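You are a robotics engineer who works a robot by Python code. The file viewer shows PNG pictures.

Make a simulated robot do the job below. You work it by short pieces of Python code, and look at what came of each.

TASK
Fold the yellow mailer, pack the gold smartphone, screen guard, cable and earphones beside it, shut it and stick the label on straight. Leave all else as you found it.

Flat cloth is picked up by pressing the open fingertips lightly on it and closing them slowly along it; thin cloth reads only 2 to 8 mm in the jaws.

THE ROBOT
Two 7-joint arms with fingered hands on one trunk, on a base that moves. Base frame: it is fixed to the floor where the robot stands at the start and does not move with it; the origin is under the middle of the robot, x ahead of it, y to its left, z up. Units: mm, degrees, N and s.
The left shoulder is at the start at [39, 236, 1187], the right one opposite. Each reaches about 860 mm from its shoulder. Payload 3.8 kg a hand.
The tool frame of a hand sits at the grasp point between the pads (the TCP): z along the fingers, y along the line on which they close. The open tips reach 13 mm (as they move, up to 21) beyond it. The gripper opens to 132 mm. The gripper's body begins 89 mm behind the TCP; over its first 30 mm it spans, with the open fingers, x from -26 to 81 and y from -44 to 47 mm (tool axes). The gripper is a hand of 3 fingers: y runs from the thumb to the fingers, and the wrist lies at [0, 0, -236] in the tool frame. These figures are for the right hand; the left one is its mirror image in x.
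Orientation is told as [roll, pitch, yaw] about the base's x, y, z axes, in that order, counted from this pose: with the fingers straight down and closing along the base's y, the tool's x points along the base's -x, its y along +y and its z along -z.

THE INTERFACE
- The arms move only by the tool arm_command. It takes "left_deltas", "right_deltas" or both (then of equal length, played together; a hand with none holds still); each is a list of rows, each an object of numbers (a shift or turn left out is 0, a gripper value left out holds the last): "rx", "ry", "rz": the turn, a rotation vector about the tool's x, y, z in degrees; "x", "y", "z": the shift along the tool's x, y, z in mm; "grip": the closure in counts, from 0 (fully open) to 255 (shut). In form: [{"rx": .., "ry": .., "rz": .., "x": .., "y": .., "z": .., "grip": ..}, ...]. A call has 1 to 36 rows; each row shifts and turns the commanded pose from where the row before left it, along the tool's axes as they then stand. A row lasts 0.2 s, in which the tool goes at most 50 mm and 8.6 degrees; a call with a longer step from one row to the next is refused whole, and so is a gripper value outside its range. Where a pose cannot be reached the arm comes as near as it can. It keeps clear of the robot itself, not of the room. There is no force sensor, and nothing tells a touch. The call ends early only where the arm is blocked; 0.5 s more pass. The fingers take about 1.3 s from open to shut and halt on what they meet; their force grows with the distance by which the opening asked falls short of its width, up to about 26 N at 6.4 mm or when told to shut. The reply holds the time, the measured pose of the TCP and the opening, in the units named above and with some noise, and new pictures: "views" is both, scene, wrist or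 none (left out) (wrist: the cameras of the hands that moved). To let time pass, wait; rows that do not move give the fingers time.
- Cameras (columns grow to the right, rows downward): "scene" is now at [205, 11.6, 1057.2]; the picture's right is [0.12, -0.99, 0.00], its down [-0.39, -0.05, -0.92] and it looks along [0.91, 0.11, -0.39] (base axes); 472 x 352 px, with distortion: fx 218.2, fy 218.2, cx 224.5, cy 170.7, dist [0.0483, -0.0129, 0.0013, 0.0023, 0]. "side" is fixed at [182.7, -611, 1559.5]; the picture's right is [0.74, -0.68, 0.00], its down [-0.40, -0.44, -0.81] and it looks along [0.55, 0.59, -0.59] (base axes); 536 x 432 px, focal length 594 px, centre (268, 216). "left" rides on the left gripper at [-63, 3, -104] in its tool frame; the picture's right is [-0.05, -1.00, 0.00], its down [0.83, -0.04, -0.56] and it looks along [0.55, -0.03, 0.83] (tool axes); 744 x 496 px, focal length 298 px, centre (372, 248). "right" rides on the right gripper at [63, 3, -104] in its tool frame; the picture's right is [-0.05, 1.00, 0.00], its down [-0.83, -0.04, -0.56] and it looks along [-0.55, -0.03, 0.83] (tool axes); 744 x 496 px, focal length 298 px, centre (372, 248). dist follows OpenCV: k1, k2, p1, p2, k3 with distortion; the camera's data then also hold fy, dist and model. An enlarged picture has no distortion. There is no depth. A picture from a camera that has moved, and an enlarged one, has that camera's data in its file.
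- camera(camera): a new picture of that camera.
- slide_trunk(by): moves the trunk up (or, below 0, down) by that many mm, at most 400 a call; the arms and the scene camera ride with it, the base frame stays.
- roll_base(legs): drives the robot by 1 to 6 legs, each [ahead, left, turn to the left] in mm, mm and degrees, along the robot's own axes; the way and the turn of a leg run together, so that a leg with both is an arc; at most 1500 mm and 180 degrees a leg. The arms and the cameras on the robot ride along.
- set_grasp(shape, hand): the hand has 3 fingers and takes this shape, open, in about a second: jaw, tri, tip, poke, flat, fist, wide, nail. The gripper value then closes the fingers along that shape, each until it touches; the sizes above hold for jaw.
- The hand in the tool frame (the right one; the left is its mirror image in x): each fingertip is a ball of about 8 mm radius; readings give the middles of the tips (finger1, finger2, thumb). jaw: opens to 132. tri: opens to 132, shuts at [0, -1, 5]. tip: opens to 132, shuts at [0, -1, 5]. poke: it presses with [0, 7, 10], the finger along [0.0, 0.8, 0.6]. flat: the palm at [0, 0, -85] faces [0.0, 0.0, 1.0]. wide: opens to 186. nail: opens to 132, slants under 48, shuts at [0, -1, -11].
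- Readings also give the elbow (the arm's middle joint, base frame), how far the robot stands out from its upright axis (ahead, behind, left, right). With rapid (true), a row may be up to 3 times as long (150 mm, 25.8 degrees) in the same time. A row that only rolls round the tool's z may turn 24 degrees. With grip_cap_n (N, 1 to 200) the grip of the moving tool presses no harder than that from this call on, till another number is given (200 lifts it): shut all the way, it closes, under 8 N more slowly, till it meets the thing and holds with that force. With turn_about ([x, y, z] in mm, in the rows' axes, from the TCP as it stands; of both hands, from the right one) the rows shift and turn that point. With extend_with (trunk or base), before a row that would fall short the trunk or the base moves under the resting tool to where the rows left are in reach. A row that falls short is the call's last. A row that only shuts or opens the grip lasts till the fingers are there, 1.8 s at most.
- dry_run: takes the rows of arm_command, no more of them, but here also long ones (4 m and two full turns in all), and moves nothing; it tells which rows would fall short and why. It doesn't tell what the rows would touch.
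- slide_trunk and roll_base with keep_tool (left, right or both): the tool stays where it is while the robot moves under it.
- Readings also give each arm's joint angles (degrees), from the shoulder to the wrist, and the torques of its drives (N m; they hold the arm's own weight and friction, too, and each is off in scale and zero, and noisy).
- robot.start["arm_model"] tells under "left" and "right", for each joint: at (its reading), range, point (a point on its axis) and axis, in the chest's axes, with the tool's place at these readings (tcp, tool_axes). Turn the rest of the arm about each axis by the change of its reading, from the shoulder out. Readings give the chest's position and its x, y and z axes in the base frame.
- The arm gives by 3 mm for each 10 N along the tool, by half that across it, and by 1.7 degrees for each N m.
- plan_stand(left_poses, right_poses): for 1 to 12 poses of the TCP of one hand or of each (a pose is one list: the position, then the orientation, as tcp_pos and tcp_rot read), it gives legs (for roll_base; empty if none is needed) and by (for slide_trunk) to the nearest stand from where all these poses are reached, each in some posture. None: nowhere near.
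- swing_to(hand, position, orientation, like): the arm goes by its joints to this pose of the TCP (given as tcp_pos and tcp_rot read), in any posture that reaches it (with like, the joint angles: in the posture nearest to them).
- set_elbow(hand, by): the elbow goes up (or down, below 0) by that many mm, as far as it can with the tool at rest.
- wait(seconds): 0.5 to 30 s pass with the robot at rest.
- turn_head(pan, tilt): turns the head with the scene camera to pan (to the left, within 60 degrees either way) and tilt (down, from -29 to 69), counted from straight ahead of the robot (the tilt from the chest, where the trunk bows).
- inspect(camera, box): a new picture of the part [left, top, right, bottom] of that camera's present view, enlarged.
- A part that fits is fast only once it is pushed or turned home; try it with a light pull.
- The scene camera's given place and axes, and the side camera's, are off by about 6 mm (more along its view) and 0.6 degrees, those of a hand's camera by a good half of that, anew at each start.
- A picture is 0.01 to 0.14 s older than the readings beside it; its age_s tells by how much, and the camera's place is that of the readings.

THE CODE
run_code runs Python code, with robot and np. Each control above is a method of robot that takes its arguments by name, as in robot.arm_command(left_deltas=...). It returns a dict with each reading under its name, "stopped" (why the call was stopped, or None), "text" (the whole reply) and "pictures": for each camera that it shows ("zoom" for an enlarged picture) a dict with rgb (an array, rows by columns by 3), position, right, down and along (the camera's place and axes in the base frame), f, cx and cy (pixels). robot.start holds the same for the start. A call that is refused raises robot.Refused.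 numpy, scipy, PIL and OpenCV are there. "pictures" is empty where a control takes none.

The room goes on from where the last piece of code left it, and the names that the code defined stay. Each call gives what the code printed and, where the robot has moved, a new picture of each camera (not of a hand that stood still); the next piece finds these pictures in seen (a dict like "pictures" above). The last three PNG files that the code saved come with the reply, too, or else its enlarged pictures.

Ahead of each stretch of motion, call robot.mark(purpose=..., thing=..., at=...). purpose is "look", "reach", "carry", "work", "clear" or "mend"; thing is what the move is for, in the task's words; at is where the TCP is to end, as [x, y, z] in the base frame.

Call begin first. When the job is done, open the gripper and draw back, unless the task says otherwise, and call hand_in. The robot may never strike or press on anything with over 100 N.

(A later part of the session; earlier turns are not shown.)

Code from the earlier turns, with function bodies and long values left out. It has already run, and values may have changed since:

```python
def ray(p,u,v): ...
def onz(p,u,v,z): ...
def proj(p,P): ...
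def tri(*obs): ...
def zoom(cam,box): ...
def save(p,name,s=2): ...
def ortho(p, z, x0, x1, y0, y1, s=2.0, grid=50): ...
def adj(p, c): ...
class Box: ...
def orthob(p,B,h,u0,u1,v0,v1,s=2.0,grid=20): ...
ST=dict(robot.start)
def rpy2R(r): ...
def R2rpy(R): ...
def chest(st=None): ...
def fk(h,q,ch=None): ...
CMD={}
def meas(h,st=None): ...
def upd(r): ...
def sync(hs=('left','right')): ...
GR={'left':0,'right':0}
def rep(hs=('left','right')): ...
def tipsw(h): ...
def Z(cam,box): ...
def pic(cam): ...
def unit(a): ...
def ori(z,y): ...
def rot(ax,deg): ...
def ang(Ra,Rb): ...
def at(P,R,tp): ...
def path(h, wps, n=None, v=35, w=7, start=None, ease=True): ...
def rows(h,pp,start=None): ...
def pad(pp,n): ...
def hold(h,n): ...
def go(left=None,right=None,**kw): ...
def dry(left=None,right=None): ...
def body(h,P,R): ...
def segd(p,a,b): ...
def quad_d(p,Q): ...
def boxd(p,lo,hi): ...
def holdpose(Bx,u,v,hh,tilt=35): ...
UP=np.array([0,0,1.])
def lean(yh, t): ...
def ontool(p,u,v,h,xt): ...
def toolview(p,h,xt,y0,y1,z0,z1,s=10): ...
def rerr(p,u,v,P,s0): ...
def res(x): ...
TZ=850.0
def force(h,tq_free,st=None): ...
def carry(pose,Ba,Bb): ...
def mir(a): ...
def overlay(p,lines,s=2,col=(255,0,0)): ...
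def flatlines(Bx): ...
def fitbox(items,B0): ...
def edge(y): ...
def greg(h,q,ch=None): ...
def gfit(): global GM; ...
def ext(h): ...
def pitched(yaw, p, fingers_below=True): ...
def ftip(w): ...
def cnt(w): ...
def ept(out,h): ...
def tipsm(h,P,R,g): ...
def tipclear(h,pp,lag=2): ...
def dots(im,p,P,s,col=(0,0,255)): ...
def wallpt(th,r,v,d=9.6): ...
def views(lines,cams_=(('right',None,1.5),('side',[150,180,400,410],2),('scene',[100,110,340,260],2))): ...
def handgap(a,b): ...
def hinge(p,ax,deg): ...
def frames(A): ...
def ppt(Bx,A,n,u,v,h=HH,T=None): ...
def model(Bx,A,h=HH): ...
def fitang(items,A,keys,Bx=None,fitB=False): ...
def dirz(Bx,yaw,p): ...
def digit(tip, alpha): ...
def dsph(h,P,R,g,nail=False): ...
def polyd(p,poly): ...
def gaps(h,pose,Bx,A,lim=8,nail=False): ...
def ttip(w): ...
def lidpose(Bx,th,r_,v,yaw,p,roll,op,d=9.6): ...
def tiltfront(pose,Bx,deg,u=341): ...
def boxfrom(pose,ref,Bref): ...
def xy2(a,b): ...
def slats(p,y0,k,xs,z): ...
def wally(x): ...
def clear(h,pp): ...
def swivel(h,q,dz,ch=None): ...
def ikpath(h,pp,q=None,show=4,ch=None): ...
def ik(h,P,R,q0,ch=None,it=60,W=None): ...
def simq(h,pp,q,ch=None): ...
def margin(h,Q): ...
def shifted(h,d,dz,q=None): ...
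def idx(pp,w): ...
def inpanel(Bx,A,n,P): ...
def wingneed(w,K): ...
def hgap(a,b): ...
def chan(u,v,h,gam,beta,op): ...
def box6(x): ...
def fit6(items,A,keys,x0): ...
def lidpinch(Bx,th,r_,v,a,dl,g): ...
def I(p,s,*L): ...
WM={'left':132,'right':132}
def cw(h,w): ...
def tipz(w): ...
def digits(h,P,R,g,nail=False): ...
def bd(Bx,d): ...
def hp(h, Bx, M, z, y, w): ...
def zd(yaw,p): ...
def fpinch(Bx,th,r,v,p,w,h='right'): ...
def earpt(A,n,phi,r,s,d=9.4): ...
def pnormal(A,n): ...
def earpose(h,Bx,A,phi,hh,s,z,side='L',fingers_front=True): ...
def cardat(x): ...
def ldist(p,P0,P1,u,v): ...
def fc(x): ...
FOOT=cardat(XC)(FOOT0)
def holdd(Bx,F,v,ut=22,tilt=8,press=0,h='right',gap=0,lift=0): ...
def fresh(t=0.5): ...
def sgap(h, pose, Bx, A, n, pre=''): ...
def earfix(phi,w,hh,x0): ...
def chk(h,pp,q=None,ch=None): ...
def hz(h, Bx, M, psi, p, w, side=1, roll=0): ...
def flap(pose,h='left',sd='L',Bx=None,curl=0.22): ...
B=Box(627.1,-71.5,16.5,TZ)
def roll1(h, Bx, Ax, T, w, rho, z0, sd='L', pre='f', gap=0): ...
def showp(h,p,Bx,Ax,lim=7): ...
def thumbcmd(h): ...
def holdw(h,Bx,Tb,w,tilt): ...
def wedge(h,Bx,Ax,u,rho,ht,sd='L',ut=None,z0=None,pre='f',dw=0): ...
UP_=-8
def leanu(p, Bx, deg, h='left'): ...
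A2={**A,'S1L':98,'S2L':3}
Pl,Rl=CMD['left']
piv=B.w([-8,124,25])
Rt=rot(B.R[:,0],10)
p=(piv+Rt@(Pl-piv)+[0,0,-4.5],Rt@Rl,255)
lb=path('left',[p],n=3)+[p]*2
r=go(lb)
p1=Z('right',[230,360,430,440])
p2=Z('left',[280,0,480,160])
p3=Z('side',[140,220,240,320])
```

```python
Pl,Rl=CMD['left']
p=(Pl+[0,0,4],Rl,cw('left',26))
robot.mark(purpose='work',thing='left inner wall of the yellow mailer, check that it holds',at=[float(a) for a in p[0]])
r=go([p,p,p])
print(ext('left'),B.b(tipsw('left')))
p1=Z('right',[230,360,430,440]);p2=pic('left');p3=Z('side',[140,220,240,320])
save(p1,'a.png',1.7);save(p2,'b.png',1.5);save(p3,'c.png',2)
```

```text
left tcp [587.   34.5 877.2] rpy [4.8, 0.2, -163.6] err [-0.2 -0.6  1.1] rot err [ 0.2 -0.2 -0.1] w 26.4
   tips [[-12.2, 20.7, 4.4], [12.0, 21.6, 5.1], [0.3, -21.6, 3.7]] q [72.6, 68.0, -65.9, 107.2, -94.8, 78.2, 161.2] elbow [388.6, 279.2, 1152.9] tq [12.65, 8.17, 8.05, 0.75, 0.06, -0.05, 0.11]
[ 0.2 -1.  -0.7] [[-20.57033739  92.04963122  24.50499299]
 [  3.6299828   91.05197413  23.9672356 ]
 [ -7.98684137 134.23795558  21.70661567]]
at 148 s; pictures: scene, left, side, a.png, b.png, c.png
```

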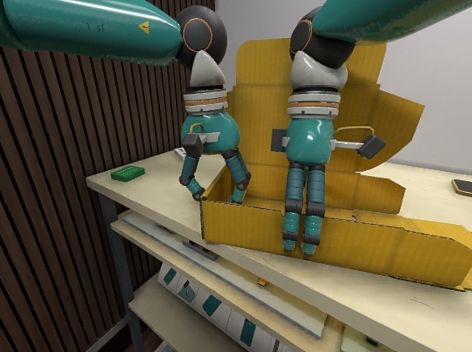

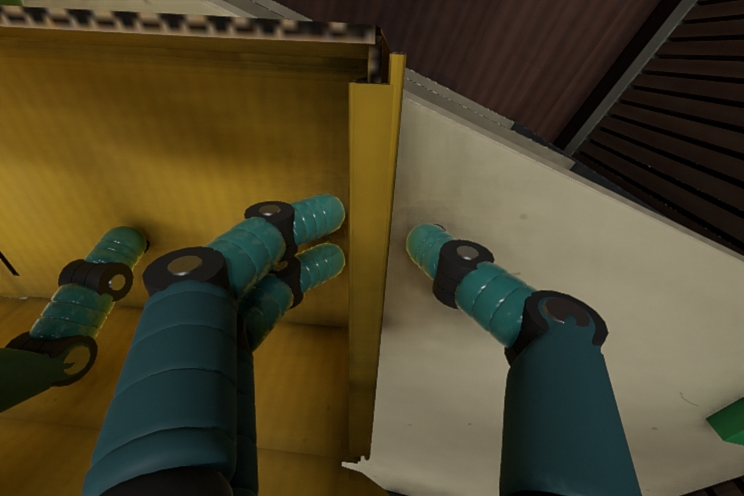

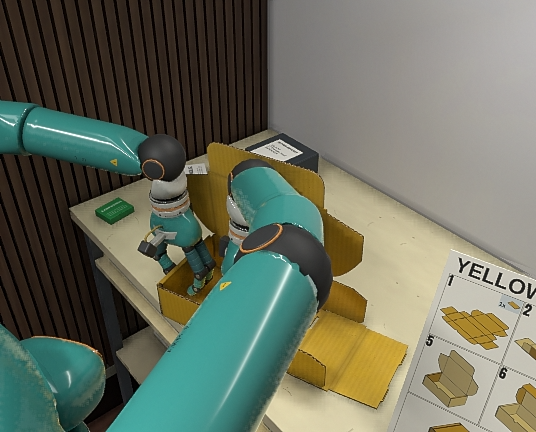

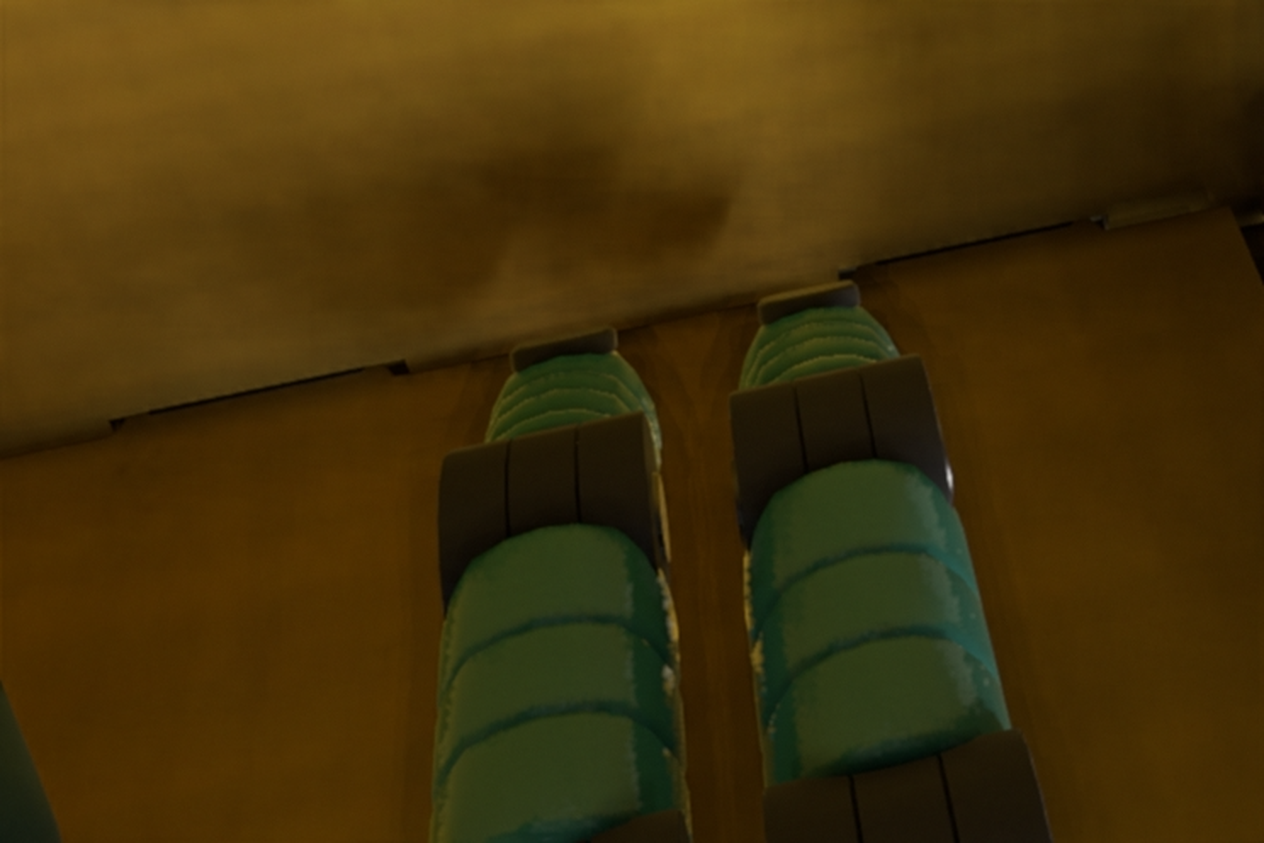

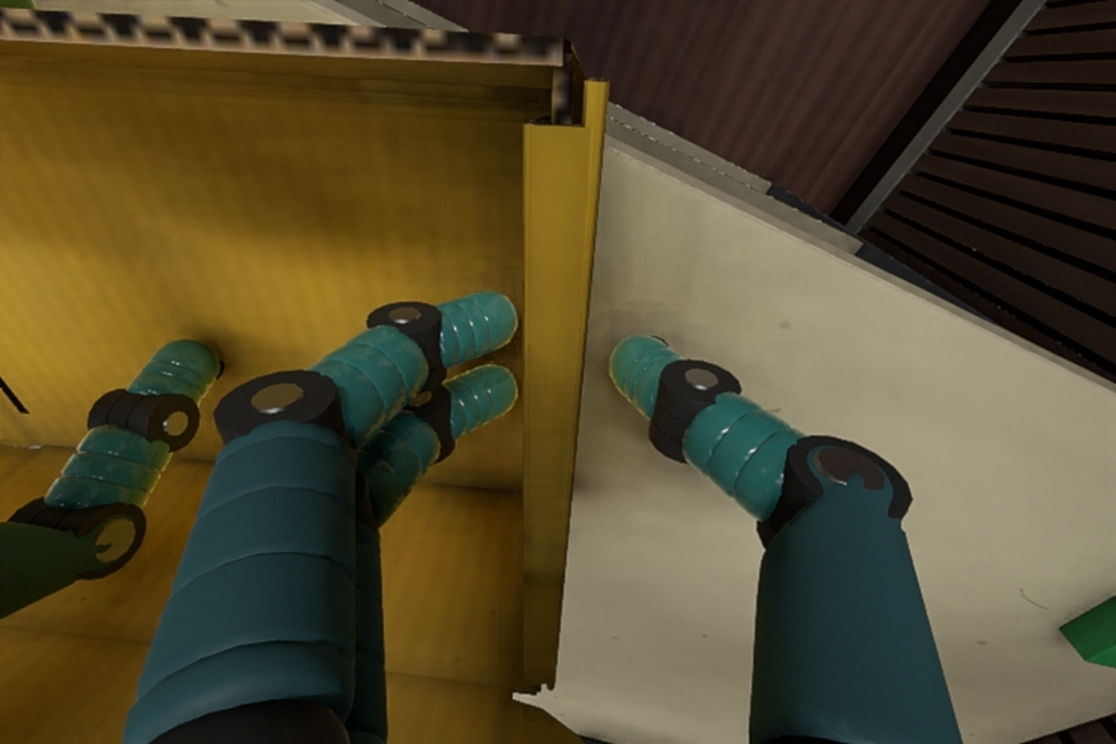

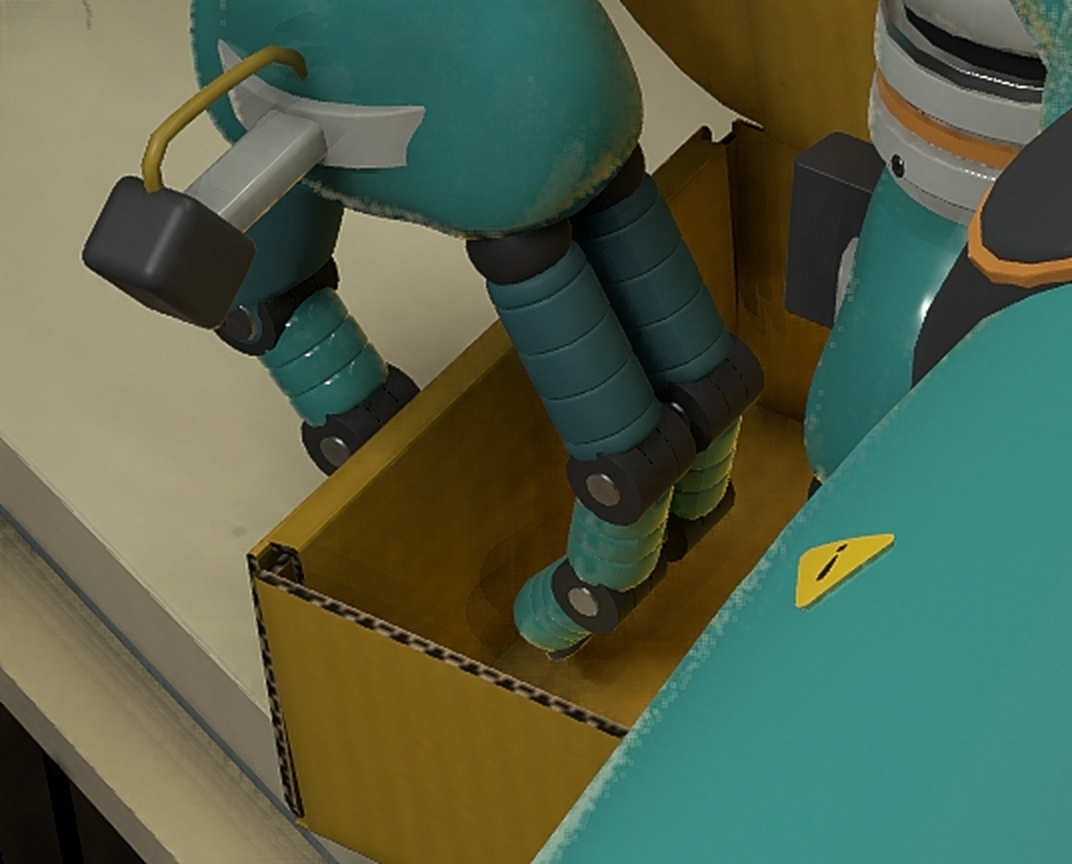

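```python
AL={'F':83,'K':84,'L':10,'EFL':90,'EKL':90,'SL':89.5,'S1L':95,'S2L':85}
B2=Box(622,-55,-23,TZ)
def rightseq(Bx):
    WM['right']=186;S={}
    S['pre']=[hz('right',Bx,[0,-200,50],0,38,186,-1),hz('right',Bx,[0,-160,37],0,37,180,-1)]
    S['ears']=[hz('right',Bx,[0,-140,37],0,37,63,-1),hz('right',Bx,[0,-80,38],0,37,63,-1)]
    S['out']=[hz('right',Bx,[0,-140,42],0,37,63,-1),hz('right',Bx,[-45,-195,48],15,34,25,-1),hz('right',Bx,[-100,-232,15],28,27,6,-1),hz('right',Bx,[-97,-233,-25],30,24,6,-1),hz('right',Bx,[-52,-226,-27],30,24,6,-1)]
    S['rise']=[hz('right',Bx,[-46,-210,40],28,25,6,-1),hz('right',Bx,[-25,-168,68],15,25,6,-1,roll=30),hz('right',Bx,[-8,-135,62],4,20,20,-1,roll=70)]
    Ax={**AL,'SR':90}
    S['roll']=[wedge('right',Bx,{**Ax,'S1R':a,'S2R':b},-6,r_,ht,'R') for a,b,r_,ht in((25,5,25,40),(60,5,38,32),(98,5,50,22),(98,47,50,19),(90,90,48,19))]
    return S
S=rightseq(B2)
for k in S: print(k,[np.round(B2.R.T@p[1][:,1],2).tolist() for p in S[k]][-2:])
c0,C0=chest()
WM['right']=132
Pr,Rr=CMD['right']
rr=path('right',[(Pr+bd(B,[-6,0,30]),Rr,cw('right',100)),hp('right',B,[-55,-25,100],zd(0,92),[-1,0,0],100),hp('right',B,[-120,-130,120],zd(10,72),[-1,0,0],100)])
qa=chk('right',rr);clear('right',rr)
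for dy in (150,220,280):
  for dz in (0,-150):
    ch=(c0+[0,dy,0],C0);q=qa.copy()
    for t in np.linspace(0,1,8)[1:]: q=ik('right',*rr[-1][:2],q,(c0+[0,dy*t,0],C0),it=8)[0]
    if dz: q=swivel('right',q,dz,ch)
    print('dy',dy,dz,np.round(q));WM['right']=186;st=(*rr[-1][:2],0)
    for k in S:
        pp=path('right',S[k],start=st);Q,E,em=simq('right',pp,q,ch);q=Q[-1];st=pp[-1]
        print('   ',k,round(em,1),margin('right',Q),np.round(q),np.round(E[-1]),np.round(np.abs(np.diff(Q,axis=0)).max()))
    WM['right']=132
```

```text
pre [[-1.0, 0.0, -0.0], [-1.0, 0.0, 0.0]]
ears [[-1.0, 0.0, 0.0], [-1.0, 0.0, 0.0]]
out [[-0.87, 0.5, -0.0], [-0.87, 0.5, -0.0]]
rise [[-0.78, 0.43, 0.45], [-0.32, 0.34, 0.88]]
roll [[-0.0, 0.96, 0.29], [0.0, 0.99, 0.16]]
right n 8 err 0.1 margin (22, 4) elbow-wall 674 wrist-wall 439 wrist-head 239 maxdq 12.0 q [ 131.   47. -113.  121.   90.  -47.  -97.] elbow [ 436. -508. 1365.]
right clear {'card': 148, 'printer': 276, 'table': 3, 'wall': 371}
dy 150 0 [ 131.   74. -124.  131.   87.  -46. -117.]
    pre 0.0 (13, 7) [  79.   81.  -99.  120.  137.   -7. -155.] [ 342. -563. 1195.] 13.0
    ears 0.1 (17, 7) [  95.   69. -112.  117.  138.    1. -146.] [ 403. -511. 1219.] 6.0
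    out 31.8 (3, 3) [  79.   72. -139.  132.  116.   62. -137.] [ 366. -546. 1160.] 21.0
    rise 4.5 (3, 3) [  94.   78. -125.  121.   81.   28.  -28.] [ 363. -546. 1223.] 13.0
    roll 0.1 (5, 3) [ 130.   40. -140.  109.  123.  -24.   -8.] [ 450. -334. 1349.] 14.0
dy 150 -150 [  80.   75.  -61.  131.   81.  -77. -120.]
    pre 0.1 (13, 4) [  49.   78.  -60.  119.   99.  -23. -123.] [ 302. -580. 1121.] 8.0
    ears 0.0 (24, 4) [  58.   68.  -64.  117.   82.  -26. -103.] [ 353. -546. 1103.] 8.0
    out 24.8 (3, 4) [ -19.   28.   -3.  131.   58.  -38. -126.] [  19. -444.  910.] 48.0
    rise 0.0 (3, 4) [ 11.  23.   5. 120.  78. -71. -67.] [ 190. -417.  870.] 7.0
    roll 0.0 (3, 6) [  51.   30.  -28.  109.   55. -112.   -9.] [ 394. -401.  970.] 7.0
dy 220 0 [ 131.   86. -128.  130.   90.  -47. -132.]
    pre 0.1 (3, 7) [  53.   88.  -70.  115.  139.  -22. -163.] [ 280. -524. 1169.] 26.0
    ears 0.1 (9, 7) [  69.   80.  -83.  115.  124.  -16. -143.] [ 334. -499. 1171.] 8.0
    out 0.1 (3, 7) [ -16.   71.  -20.  126.  123.    2. -166.] [  94. -525. 1063.] 37.0
    rise 0.0 (3, 5) [  25.   83.  -42.  116.  161.  -21. -119.] [ 233. -533. 1114.] 7.0
    roll 0.1 (3, 5) [ 108.   64. -113.  113.   97.  -47.   -3.] [ 422. -405. 1270.] 18.0
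dy 220 -150 [  62.   83.  -43.  130.   83.  -78. -134.]
    pre 0.0 (15, 4) [  30.   81.  -40.  114.  117.  -33. -146.] [ 252. -527. 1110.] 6.0
    ears 0.0 (26, 7) [  44.   74.  -49.  114.  101.  -31. -127.] [ 302. -505. 1097.] 7.0
    out 0.0 (5, 4) [ -11.   78.  -28.  126.  100.   10. -139.] [ 121. -536. 1088.] 20.0
    rise 0.0 (8, 4) [  20.   79.  -34.  115.  149.  -23. -108.] [ 223. -531. 1095.] 6.0
    roll 0.1 (6, 5) [ 102.   66. -105.  113.   94.  -53.   -3.] [ 418. -418. 1247.] 18.0
dy 280 0 [ 132.   96. -130.  127.   94.  -50. -147.]
    pre 0.1 (3, 7) [  24.   84.  -34.  107.  132.  -38. -163.] [ 230. -476. 1126.] 41.0
    ears 0.0 (9, 7) [  38.   79.  -44.  110.  119.  -34. -146.] [ 273. -461. 1114.] 7.0
    out 0.1 (3, 7) [ -25.   59.    0.  118.  119.  -19. -165.] [  39. -437. 1031.] 26.0
    rise 0.0 (11, 7) [  10.   78.  -21.  108.  150.  -35. -111.] [ 193. -475. 1089.] 6.0
    roll 0.1 (7, 5) [ 77.  74. -75. 112.  88. -67. -12.] [ 370. -414. 1180.] 15.0
dy 280 -150 [  41.   86.  -22.  126.   86.  -80. -146.]
    pre 0.0 (17, 7) [  14.   71.  -13.  106.  113.  -51. -151.] [ 207. -462. 1055.] 5.0
    ears 0.0 (21, 7) [  25.   68.  -22.  109.  103.  -48. -138.] [ 252. -447. 1045.] 5.0
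    out 0.0 (8, 7) [ -25.   55.    3.  118.  111.  -23. -160.] [  30. -423. 1013.] 16.0
    rise 0.0 (17, 4) [   7.   73.  -14.  108.  140.  -39. -103.] [ 183. -469. 1065.] 6.0
    roll 0.1 (16, 5) [ 71.  73. -66. 112.  86. -72. -12.] [ 366. -416. 1160.] 13.0
at 148 s; pictures: none, as the robot has not moved
```

```python
print(robot.start['stands out'],ST['stands out'])
B2=Box(622,-66,-23,TZ);S=rightseq(B2);WM['right']=132
Pl,Rl=CMD['left'];g0=(Pl,Rl,255)
Bm=Box(630,-52,-3,TZ)
lc=path('left',[(*carry(g0,B,Bm),255),(*carry(g0,B,B2),255)],start=g0,v=20,w=4)
ql=chk('left',lc)
for Bx in (B,Box(629,-58,7,TZ),Bm,Box(626,-58,-13,TZ),B2):
    pts=[Bx.w([u,-262,0]) for u in(-66,66)];n=unit(np.cross(FOOT[1]-FOOT[0],UP))*-1
    print([round(float((p-FOOT[0])@n)) for p in pts],[np.round(p[:2]).tolist() for p in pts])
def pressv(h,Bx,vc,w,hh,u=0,sv=1): return hp(h,Bx,[u,vc,hh],[0,0,-1],[0,-sv,0],w)
for dx,dy in ((0,250),(0,270),(-30,250)):
    q=ql.copy();ch=(c0+[dx,dy,0],C0);EE=[]
    for t in np.linspace(0,1,10)[1:]:
        q,e,ea,el=ik('left',*lc[-1][:2],q,(c0+[dx*t,dy*t,0],C0),it=8);EE.append(round(wally(el[0])-el[1]-55))
    print(dx,dy,np.round(q),np.round(el),EE)
    pp=path('left',[(lc[-1][0]+[0,0,70],lc[-1][1],cw('left',50)),pressv('left',B2,30,55,85),pressv('left',B2,30,55,5)],start=lc[-1])
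    chk('left',pp,q,ch)
    q=qa.copy()
    for t in np.linspace(0,1,8)[1:]: q=ik('right',*rr[-1][:2],q,(c0+[dx*t,dy*t,0],C0),it=8)[0]
    for dz in (-150,-230):
        q2=swivel('right',q,dz,ch);WM['right']=186;st=(*rr[-1][:2],0);o=[]
        for k in S:
            pp=path('right',S[k],start=st);Q,E,em=simq('right',pp,q2,ch);q2=Q[-1];st=pp[-1];o.append((k,round(em),margin('right',Q),int(np.abs(np.diff(Q,axis=0)).max())))
        WM['right']=132;print('   ',dz,o)
```

```text
[650.0, 280.0, 425.0, 501.0] [562.0, 280.0, 545.0, 316.0]
left n 12 err 0.0 margin (15, 7) elbow-wall 87 wrist-wall 274 wrist-head 345 maxdq 5.0 q [ 78.  58. -67.  84. -90.  83. 108.] elbow [ 426.  234. 1144.]
[32, 37] [[638.0, -341.0], [765.0, -304.0]]
[58, 40] [[595.0, -326.0], [726.0, -310.0]]
[84, 45] [[550.0, -310.0], [682.0, -317.0]]
[107, 47] [[503.0, -298.0], [631.0, -328.0]]
[135, 55] [[459.0, -281.0], [580.0, -333.0]]
0 250 [ 89.  25. -71.  67. -95.  84. 126.] [ 491.  301. 1131.] [114, 102, 91, 81, 74, 67, 62, 59, 57]
left n 8 err 0.0 margin (24, 6) elbow-wall 54 wrist-wall 294 wrist-head 336 maxdq 6.0 q [ 93.  11. -75.  58. -98.  84. 132.] elbow [ 484.  218. 1130.]
    -150 [('pre', 0, (14, 7), 5), ('ears', 0, (19, 7), 6), ('out', 0, (3, 7), 21), ('rise', 0, (10, 7), 6), ('roll', 0, (4, 5), 16)]
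    -230 [('pre', 0, (18, 4), 4), ('ears', 0, (30, 7), 3), ('out', 0, (10, 4), 11), ('rise', 0, (14, 4), 7), ('roll', 0, (21, 6), 7)]
0 270 [ 90.  22. -71.  64. -95.  84. 126.] [ 491.  302. 1132.] [113, 100, 88, 79, 71, 65, 60, 58, 57]
left n 8 err 0.0 margin (24, 6) elbow-wall 53 wrist-wall 294 wrist-head 336 maxdq 7.0 q [ 94.   7. -75.  52. -97.  84. 131.] elbow [ 478.  214. 1131.]
    -150 [('pre', 0, (15, 7), 4), ('ears', 0, (19, 7), 5), ('out', 0, (5, 7), 17), ('rise', 0, (13, 7), 5), ('roll', 0, (10, 5), 13)]
    -230 [('pre', 0, (19, 4), 3), ('ears', 0, (27, 7), 3), ('out', 0, (13, 4), 10), ('rise', 0, (16, 4), 8), ('roll', 0, (19, 6), 7)]
-30 250 [ 91.  21. -71.  56. -94.  84. 119.] [ 462.  277. 1134.] [116, 106, 98, 91, 86, 82, 81, 81, 83]
left n 8 err 0.1 margin (24, 6) elbow-wall 79 wrist-wall 294 wrist-head 336 maxdq 6.0 q [ 95.   7. -74.  45. -97.  84. 124.] elbow [ 448.  193. 1133.]
    -150 [('pre', 0, (14, 7), 5), ('ears', 0, (18, 7), 5), ('out', 0, (3, 7), 18), ('rise', 0, (8, 5), 6), ('roll', 0, (3, 5), 14)]
    -230 [('pre', 0, (22, 6), 4), ('ears', 0, (28, 7), 3), ('out', 0, (13, 4), 11), ('rise', 0, (17, 4), 7), ('roll', 0, (23, 6), 7)]
at 148 s; pictures: none, as the robot has not moved
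```

```python
Pr,Rr=CMD['right']
hov=hz('right',B2,[-25,-190,135],0,68,100,-1)
rr=path('right',[(Pr+bd(B,[-7,0,30]),Rr,cw('right',100)),hp('right',B,[-58,-25,105],zd(0,92),[-1,0,0],100),hov],v=35)
qa=chk('right',rr);clear('right',rr)
n0=4
lfull=[g0]*n0+lc
AR={**AL,'L':12}
rfull=pad(rr,len(lfull))
for i,(a,b) in enumerate(zip(lfull,rfull)):
    Bx=boxfrom(a,g0,B);print(i,np.round(B.b(b[0])),gaps('right',b,Bx,AR,10),hgap(a,b))
```

```text
right n 11 err 0.0 margin (19, 4) elbow-wall 675 wrist-wall 439 wrist-head 273 maxdq 11.0 q [ 129.   57. -113.  125.  101.  -37.  -71.] elbow [ 418. -563. 1358.]
right clear {'card': 125, 'printer': 277, 'table': 4, 'wall': 372}
0 [-49. -16.  30.] {'base': (1, 'th tip'), 'T': (-2, 'body'), 'table': (4, 'th tip')} 45
1 [-52. -17.  59.] {} 51
2 [-55. -21.  94.] {} 61
3 [-59. -27. 112.] {} 74
4 [-67. -35. 120.] {} 98
5 [-77. -47. 127.] {} 127
6 [-89. -61. 132.] {} 158
7 [-103.  -77.  136.] {} 190
8 [-118.  -94.  138.] {} 216
9 [-132. -111.  139.] {} 238
10 [-145. -125.  139.] {} 255
11 [-145. -125.  139.] {} 257
12 [-145. -125.  139.] {} 257
13 [-145. -125.  139.] {} 256
14 [-145. -125.  139.] {} 255
15 [-145. -125.  139.] {} 253
at 148 s; pictures: none, as the robot has not moved
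```

```python
robot.mark(purpose='carry',thing='yellow mailer, turned so that its right flap overhangs',at=[float(a) for a in lc[-1][0]])
rfull[0]=(rfull[0][0],rfull[0][1],GR['right'])
go([g0]*2+lfull[2:],rfull,grip_cap_n=20)
print(ext('left'))
B=B2;A=dict(AR)
PV=views(model(B,A),(('side',[100,170,400,432],2),('right',None,1.5),('scene',None,2.5)))
```

```text
left tcp [658.7  40.9 877.5] rpy [5.0, 0.0, 157.4] err [-0.3 -0.7  1.4] rot err [-0.1  0.   0.4] w 7.2
   tips [[-11.6, 10.6, 5.0], [12.3, 8.8, 4.5], [-0.1, -10.9, 3.2]] q [77.8, 58.4, -67.7, 84.0, -90.0, 82.1, 108.5] elbow [428.2, 232.8, 1145.0] tq [14.16, 7.53, 7.28, 1.41, 0.26, 0.06, 0.16]
right tcp [ 524.4 -232.1  989.6] rpy [0.1, -21.9, 67.1] err [0.3 0.6 0.4] rot err [-0.1  0.1  0.1] w 95.4
   tips [[12.0, 56.2, 4.7], [-12.0, 58.4, 4.6], [-0.1, -59.8, 2.7]] q [130.3, 56.3, -115.3, 124.5, 101.9, -35.4, -71.9] elbow [420.3, -558.6, 1364.7] tq [11.84, 1.47, 5.33, -2.54, -0.04, 0.25, 0.12]
[ 1.3 -0.   1.2]
at 152 s; pictures: scene, right, left, side, a.png, b.png, c.png
```

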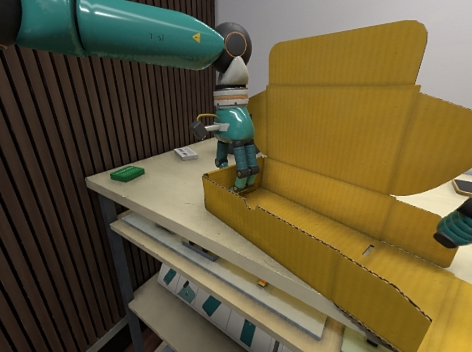

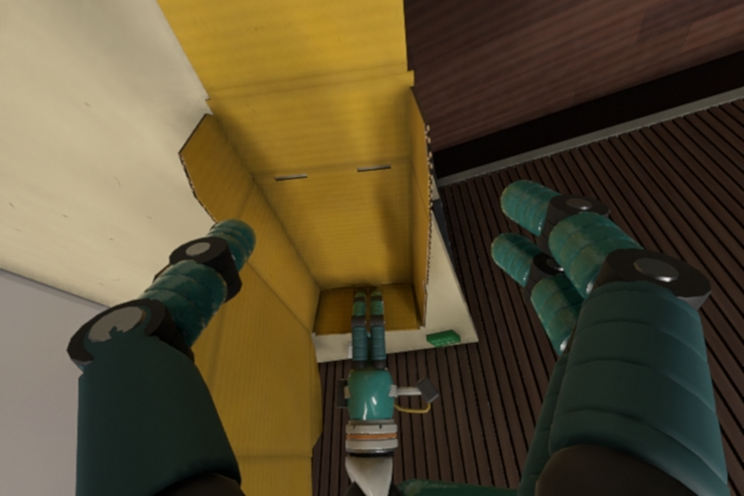

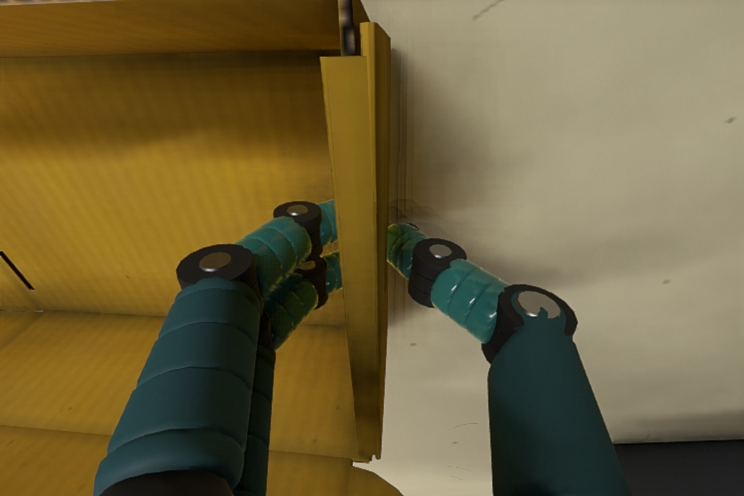

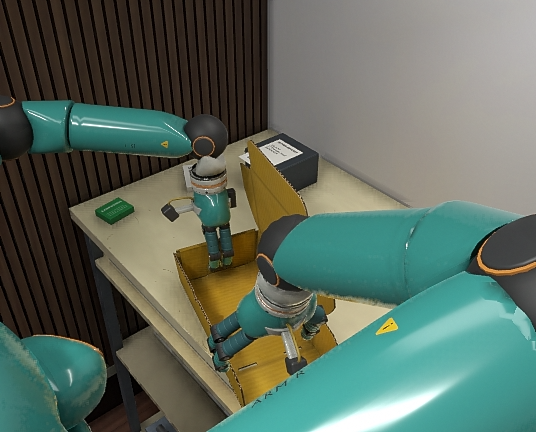

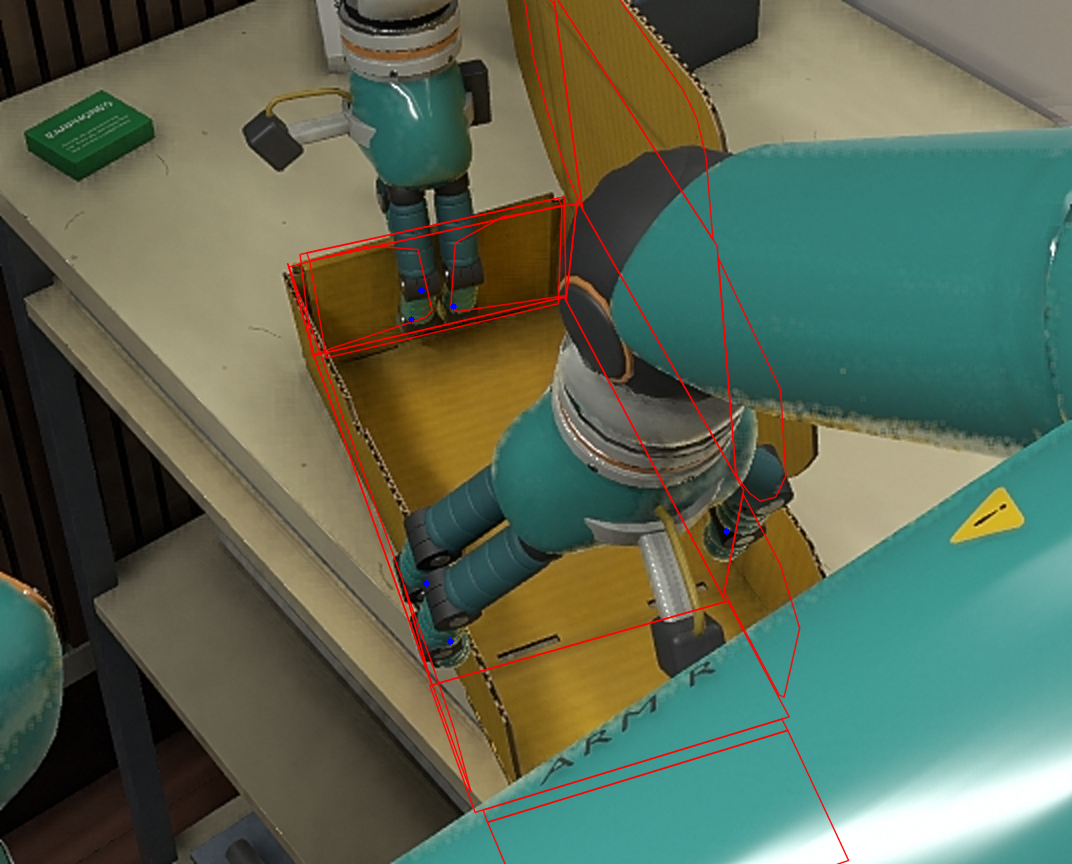

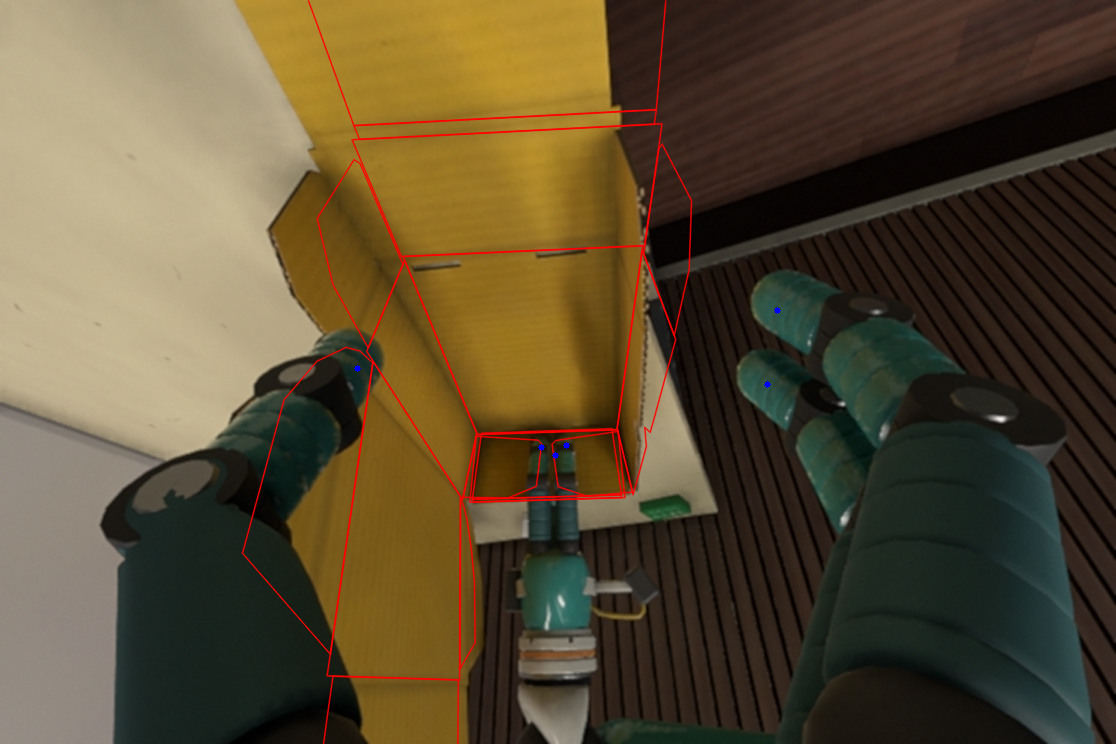

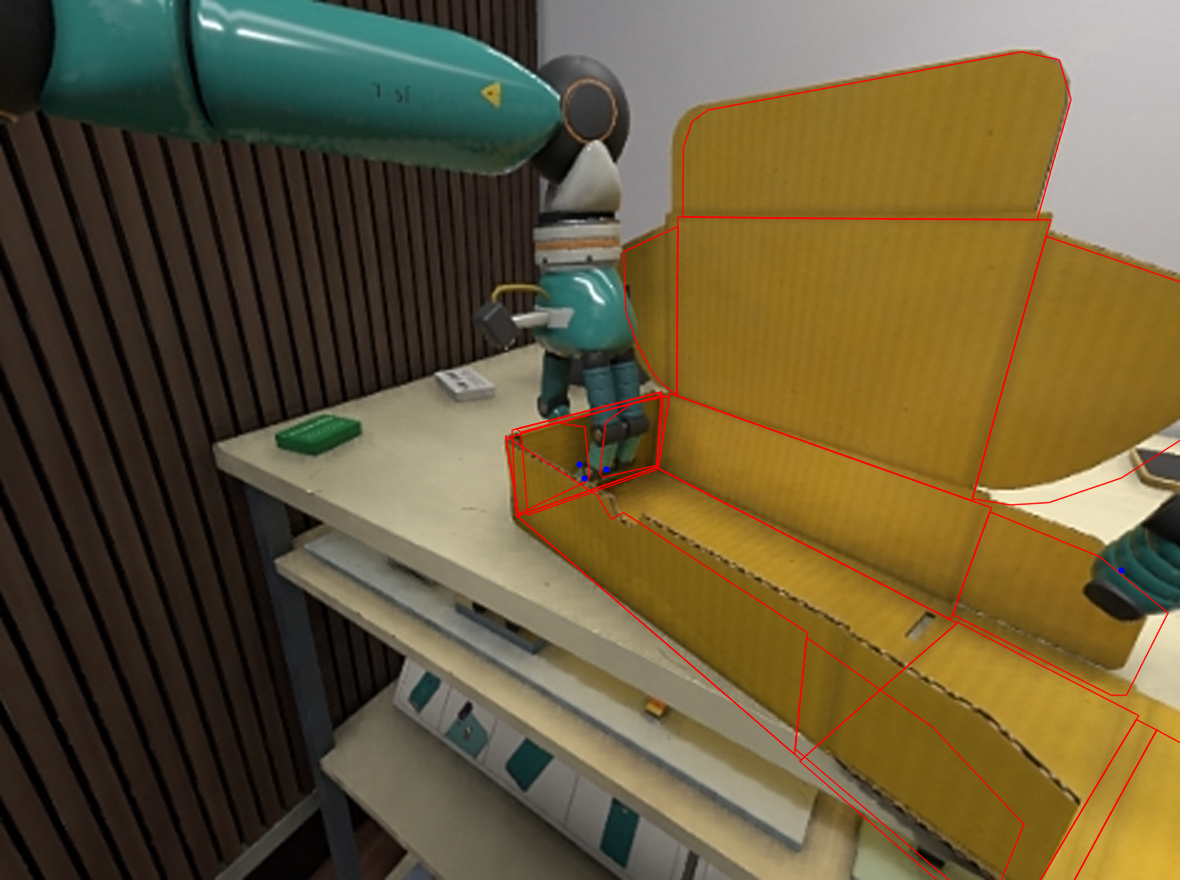

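```python
robot.mark(purpose='reach',thing='right side of the yellow mailer',at=[float(a) for a in CMD['right'][0]])
r=upd(robot.roll_base(legs=[[0,250,0]],keep_tool='both'))
print(ST['robot x, y, heading'],ST['chest position']);rep()
if not r['stopped']:
    q=np.array(ST['right_joint angles']);print(np.round(swivel('right',q,-230)),np.round(fk('right',swivel('right',q,-230))[2][3]))
    r=upd(robot.set_elbow(hand='right',by=-230));rep(('right',))
    r=upd(robot.turn_head(pan=-25,tilt=26));SC=np.array(r['pictures']['scene']['position']);print(SC)
PV=views(model(B,A),(('side',[100,170,400,432],2),('right',None,1.5),('scene',None,2.5)))
```

```text
[135.9, 49.5, 0.0] [126.8, 50.1, 1175.7]
left tcp [658.2  38.6 876.7] rpy [5.1, 0.0, 157.3] err [-0.8 -3.   0.6] rot err [-0.2  0.1  0.3] w 7.5
   tips [[-11.1, 11.3, 4.2], [12.3, 8.8, 4.5], [-0.1, -10.9, 3.2]] q [88.4, 24.4, -71.3, 66.4, -94.4, 83.5, 126.1] elbow [492.2, 298.2, 1136.1] tq [16.39, 5.29, 6.41, 0.66, -0.15, 0.13, 0.16]
right tcp [ 524.5 -234.   990.4] rpy [0.1, -21.9, 67.1] err [ 0.4 -1.3  1.2] rot err [-0.1  0.1  0.1] w 95.4
   tips [[12.0, 56.2, 4.7], [-12.0, 58.4, 4.6], [-0.1, -59.8, 2.7]] q [119.7, 99.0, -116.9, 123.4, 113.4, -52.1, -121.9] elbow [258.7, -479.5, 1298.3] tq [8.38, -2.16, 6.17, -1.53, 0.08, 0.18, 0.18]
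[  33.   67.   -1.  121.   91.  -99. -111.] [ 280. -474. 1070.]
right tcp [ 524.9 -234.2  990.6] rpy [0.2, -22.0, 67.0] err [ 0.8 -1.5  1.4] rot err [0.1 0.2 0.1] w 95.4
   tips [[12.0, 56.2, 4.7], [-12.0, 58.4, 4.6], [-0.1, -59.8, 2.7]] q [32.5, 66.9, -0.8, 121.3, 91.0, -98.3, -110.8] elbow [277.4, -474.7, 1069.9] tq [9.08, 10.14, 5.67, 0.42, 0.02, 0.16, 0.22]
[ 331.2    8.1 1057.9]
at 162 s; pictures: scene, side, a.png, b.png, c.png
```

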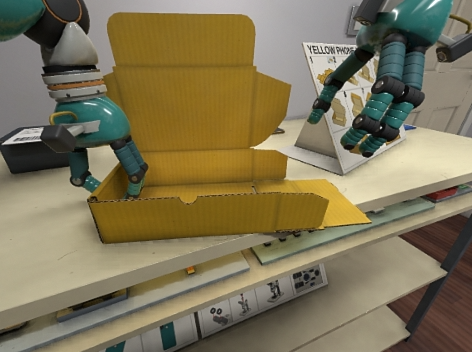

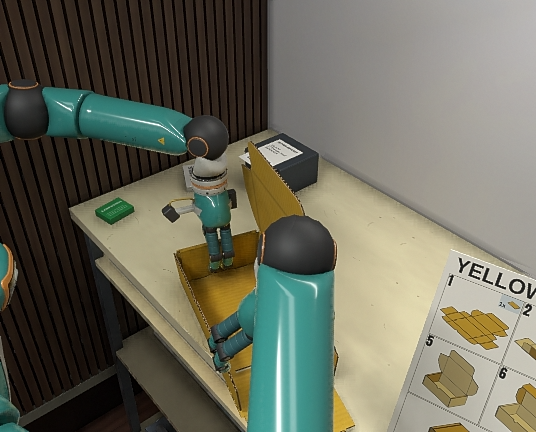

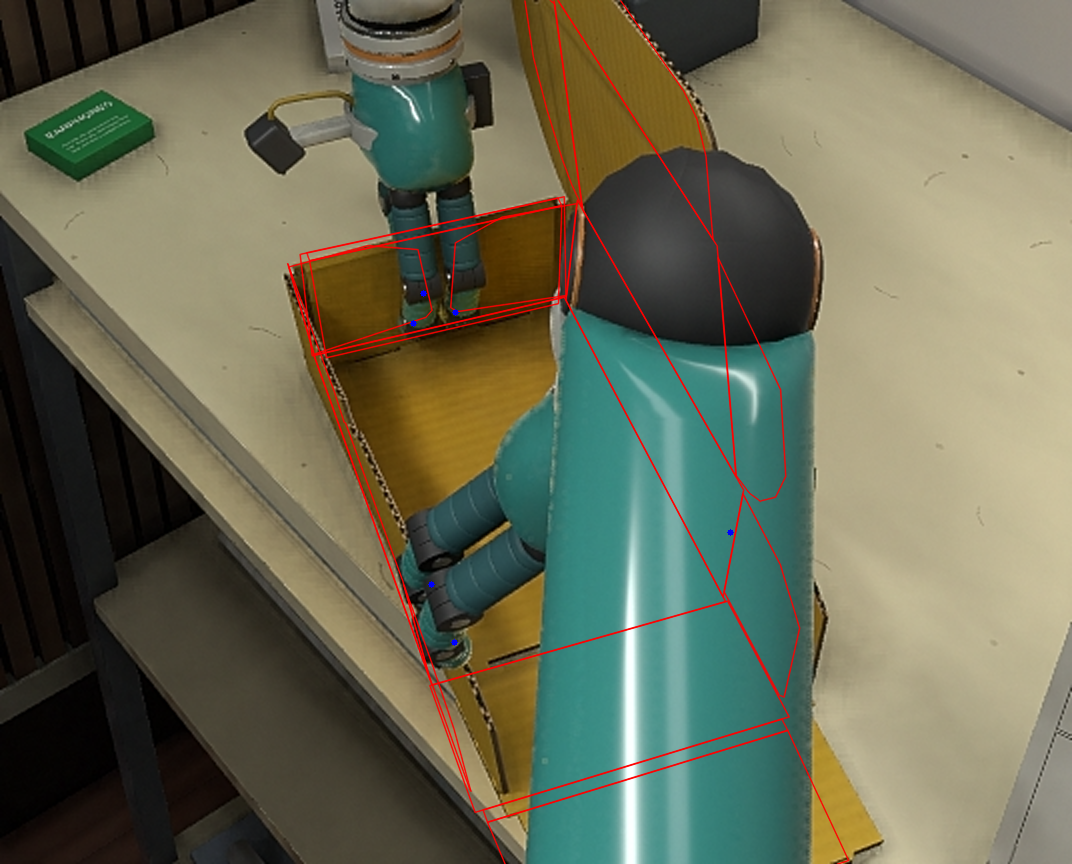

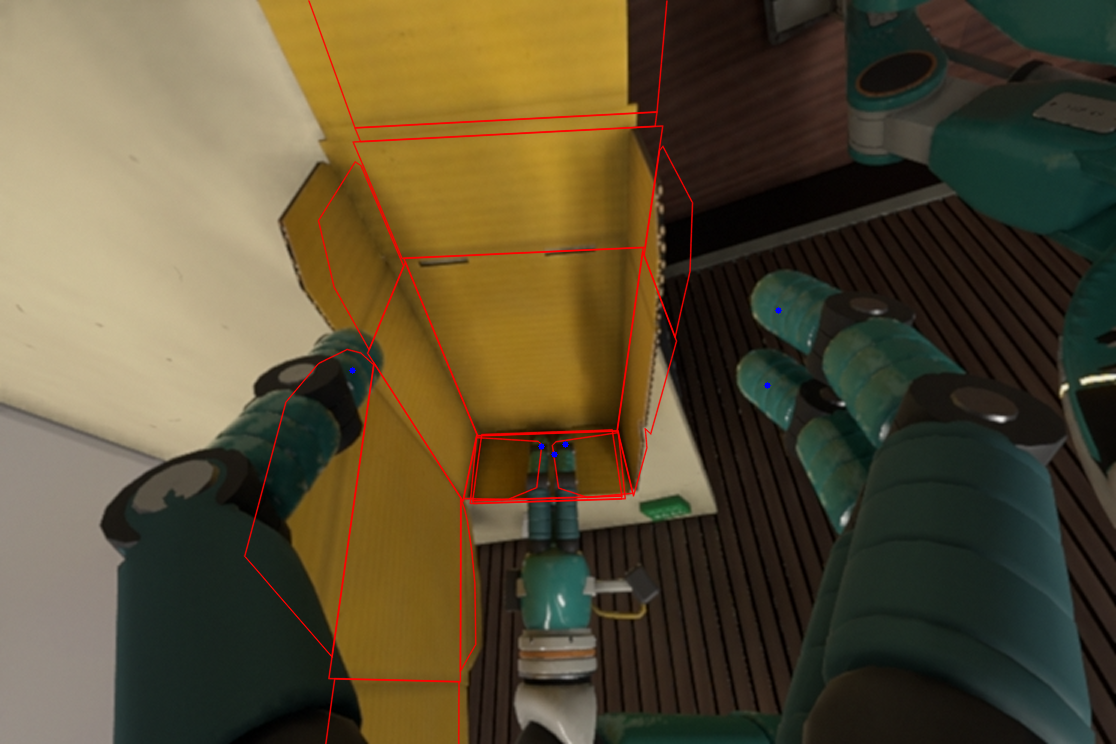

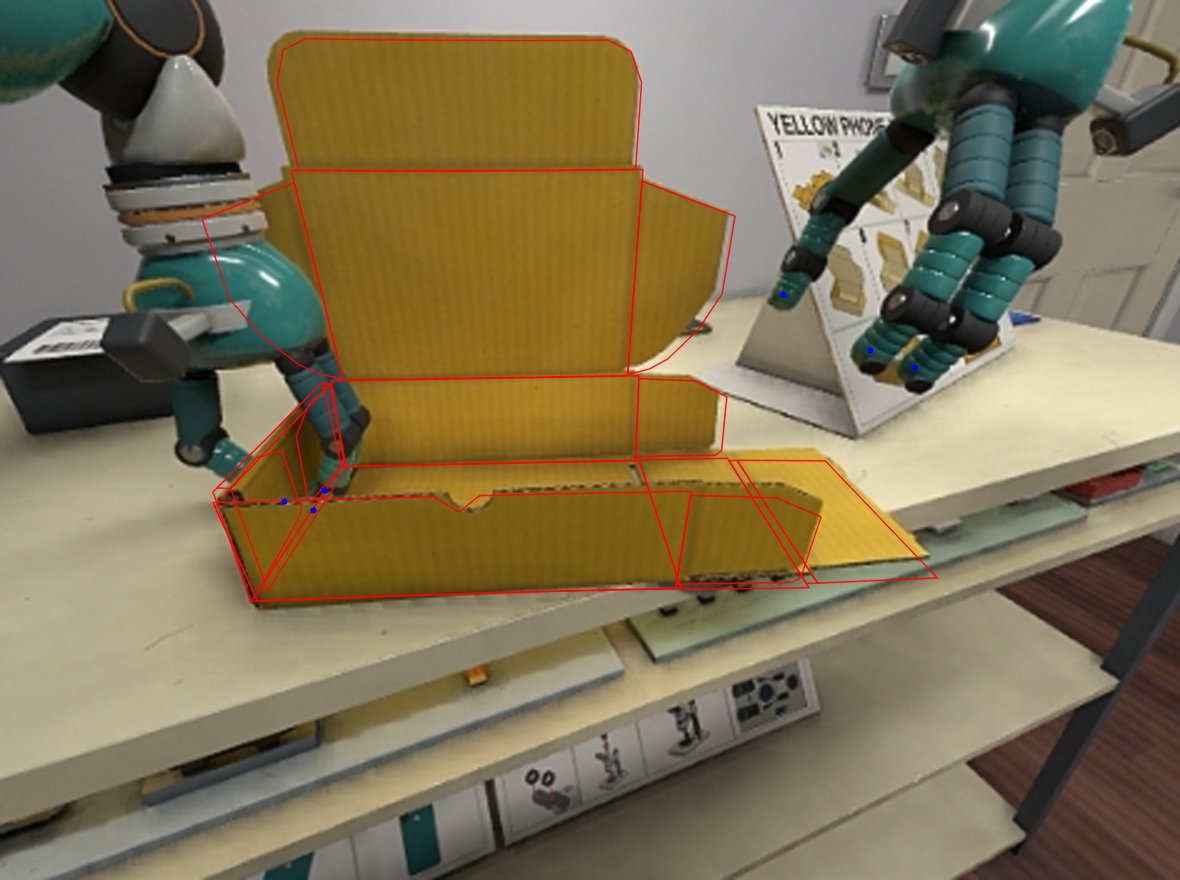

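```python
sync()
psd=PV['side'];ps=PV['scene'];pr=PV['right']
it=I(ps,2.5,(928,557,('S2R',-65.5,-259.3)),(816,449,('S2R',65.5,-259.3,2.8)),(821,497,('EFR',-122,-180)),(718,393,('EKR',122,-180,2.8)),(727,213,('WR',251,-165,2.8)),(256,606,('base',-72.4,117.4,0)),(219,505,('F',-140,113)),(445,494,('F',-140,11)),(493,490,('F',-140,-11)))
it+=I(pr,1.5,(420,265,('base',52,-109.6,2.8)),(468,262,('base',23,-109.6,2.8)),(546,254,('base',-23,-109.6,2.8)),(595,250,('base',-52,-109.6,2.8)),(636,104,('SR',-72,-185.7,2.8)),(319,140,('SR',72,-185.7,2.8)),(281,221,('EKR',122,-180)))
it+=I(psd,2,(287,272,('SL',-72,185.7)),(882,845,('S2R',65.5,-259.3,2.8)),(490,664,('base',-52,-109.6,2.8)))
A2,B1=fit6(it,A,['F','K','L'],[622,-66,-21,0,0,0])
print([round(float(ppt(B1,A2,n,u,v,0)[2]-TZ),1) for n,u,v in (('base',-71,116),('base',-71,-116),('base',71,116),('base',71,-116),('S2R',-65,-259),('S2R',65,-259))])
c=ppt(B1,A2,'S2R',-65.5,-259.3);print(c,edge(c[1])-c[0])
```

```text
{'x': 624.0, 'y': -70.8, 'yaw': -20.0, 'dz': -0.8, 'roll': -0.1, 'pitch': -0.1, 'F': 84.1, 'K': 79.9, 'L': 15.1} [ 0.4  0.4 -0.1  0.   0.5  1.7  0.7 -1.  -0.4  0.9  1.9  1.3  3.6  0.1
  2.  -0.3  1.2  0.2  1.2  0.4  0.8 -0.1 -0.   0.5 -0.   0.4 -0.3  3.5
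  2.6  2.4  0.1  0.9  4.7 -2.4  1.5  0.4  1.   0.9]
[-1.2, -0.8, -0.9, -0.4, -0.5, -0.2]
[ 473.63674149 -291.98250327  850.90786692] 44.74219458579438
at 162 s; pictures: none, as the robot has not moved
```

```python
B=Box(624,-70.8,-20,TZ);A={**AL,'F':84,'K':80,'L':15}
Pl,Rl=CMD['left'];g0=(Pl,Rl,255);g1=(Pl,rot(UP,-4.2)@Rl,255)
Bn=boxfrom((Pl,rot(UP,-3.7)@Rl),g0,B);Bn=Box(Bn.o[0],Bn.o[1],-23.7,TZ);print(Bn.o)
robot.mark(purpose='reach',thing='right ears of the yellow mailer',at=[float(a) for a in Bn.w([0,-195,60])])
r=upd(robot.set_grasp(shape='wide',hand='right'));WM['right']=186;GR['right']=0
op=(g1[0],g1[1],cw('left',34))
la=path('left',[g1],n=2)+[op,op]
la+=path('left',[(Pl+[0,0,62],g1[1],cw('left',45)),pressv('left',Bn,75,55,92,u=-5),pressv('left',Bn,32,55,60,u=-5),pressv('left',Bn,28,55,16,u=-5),pressv('left',Bn,28,55,-1,u=-5)],start=op,v=28)
ra=path('right',[hz('right',Bn,[-12,-205,95],0,50,186,-1),hz('right',Bn,[0,-200,48],0,38,186,-1)],n=len(la))
chk('left',la);chk('right',ra);clear('right',ra)
for a,b in zip(la,ra): print(np.round(Bn.b(a[0])),gaps('left',a,Bn,A,5),gaps('right',b,Bn,A,10))
```

```text
[617.0312279  -68.35268255 850.        ]
left n 13 err 0.0 margin (24, 6) elbow-wall 59 wrist-wall 297 wrist-head 298 maxdq 7.0 q [ 91.  10. -75.  59. -98.  83. 133.] elbow [ 481.  219. 1128.]
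right n 13 err 0.0 margin (18, 6) elbow-wall 809 wrist-wall 686 wrist-head 394 maxdq 3.0 q [   8.   48.   12.  109.   93.  -78. -145.] elbow [ 178. -434.  958.]
right clear {'card': 65, 'printer': 464, 'table': 40, 'wall': 413}
[ -5. 114.  27.] {'EKL': (-2, 'f2 tip'), 'EFL': (-2, 'f1 tip'), 'SL': (-3, 'th tip'), 'S2L': (-5, 'f1 tip')} {}
[ -5. 114.  27.] {'EKL': (-1, 'f2 tip'), 'EFL': (-3, 'f1 tip'), 'SL': (-3, 'th tip'), 'S2L': (-6, 'f1 tip')} {}
[ -5. 114.  27.] {} {}
[ -5. 114.  27.] {} {}
[ -5. 114.  52.] {} {}
[ -5. 114.  76.] {} {}
[ -5. 113.  90.] {} {}
[-5. 83. 96.] {} {}
[-5. 55. 90.] {} {}
[-5. 34. 69.] {} {}
[-5. 29. 46.] {} {}
[-5. 28. 22.] {} {}
[-5. 28.  4.] {'base': (-7, 'f1 tip'), 'table': (-9, 'f1 tip')} {}
at 163 s; pictures: scene, right, side
```

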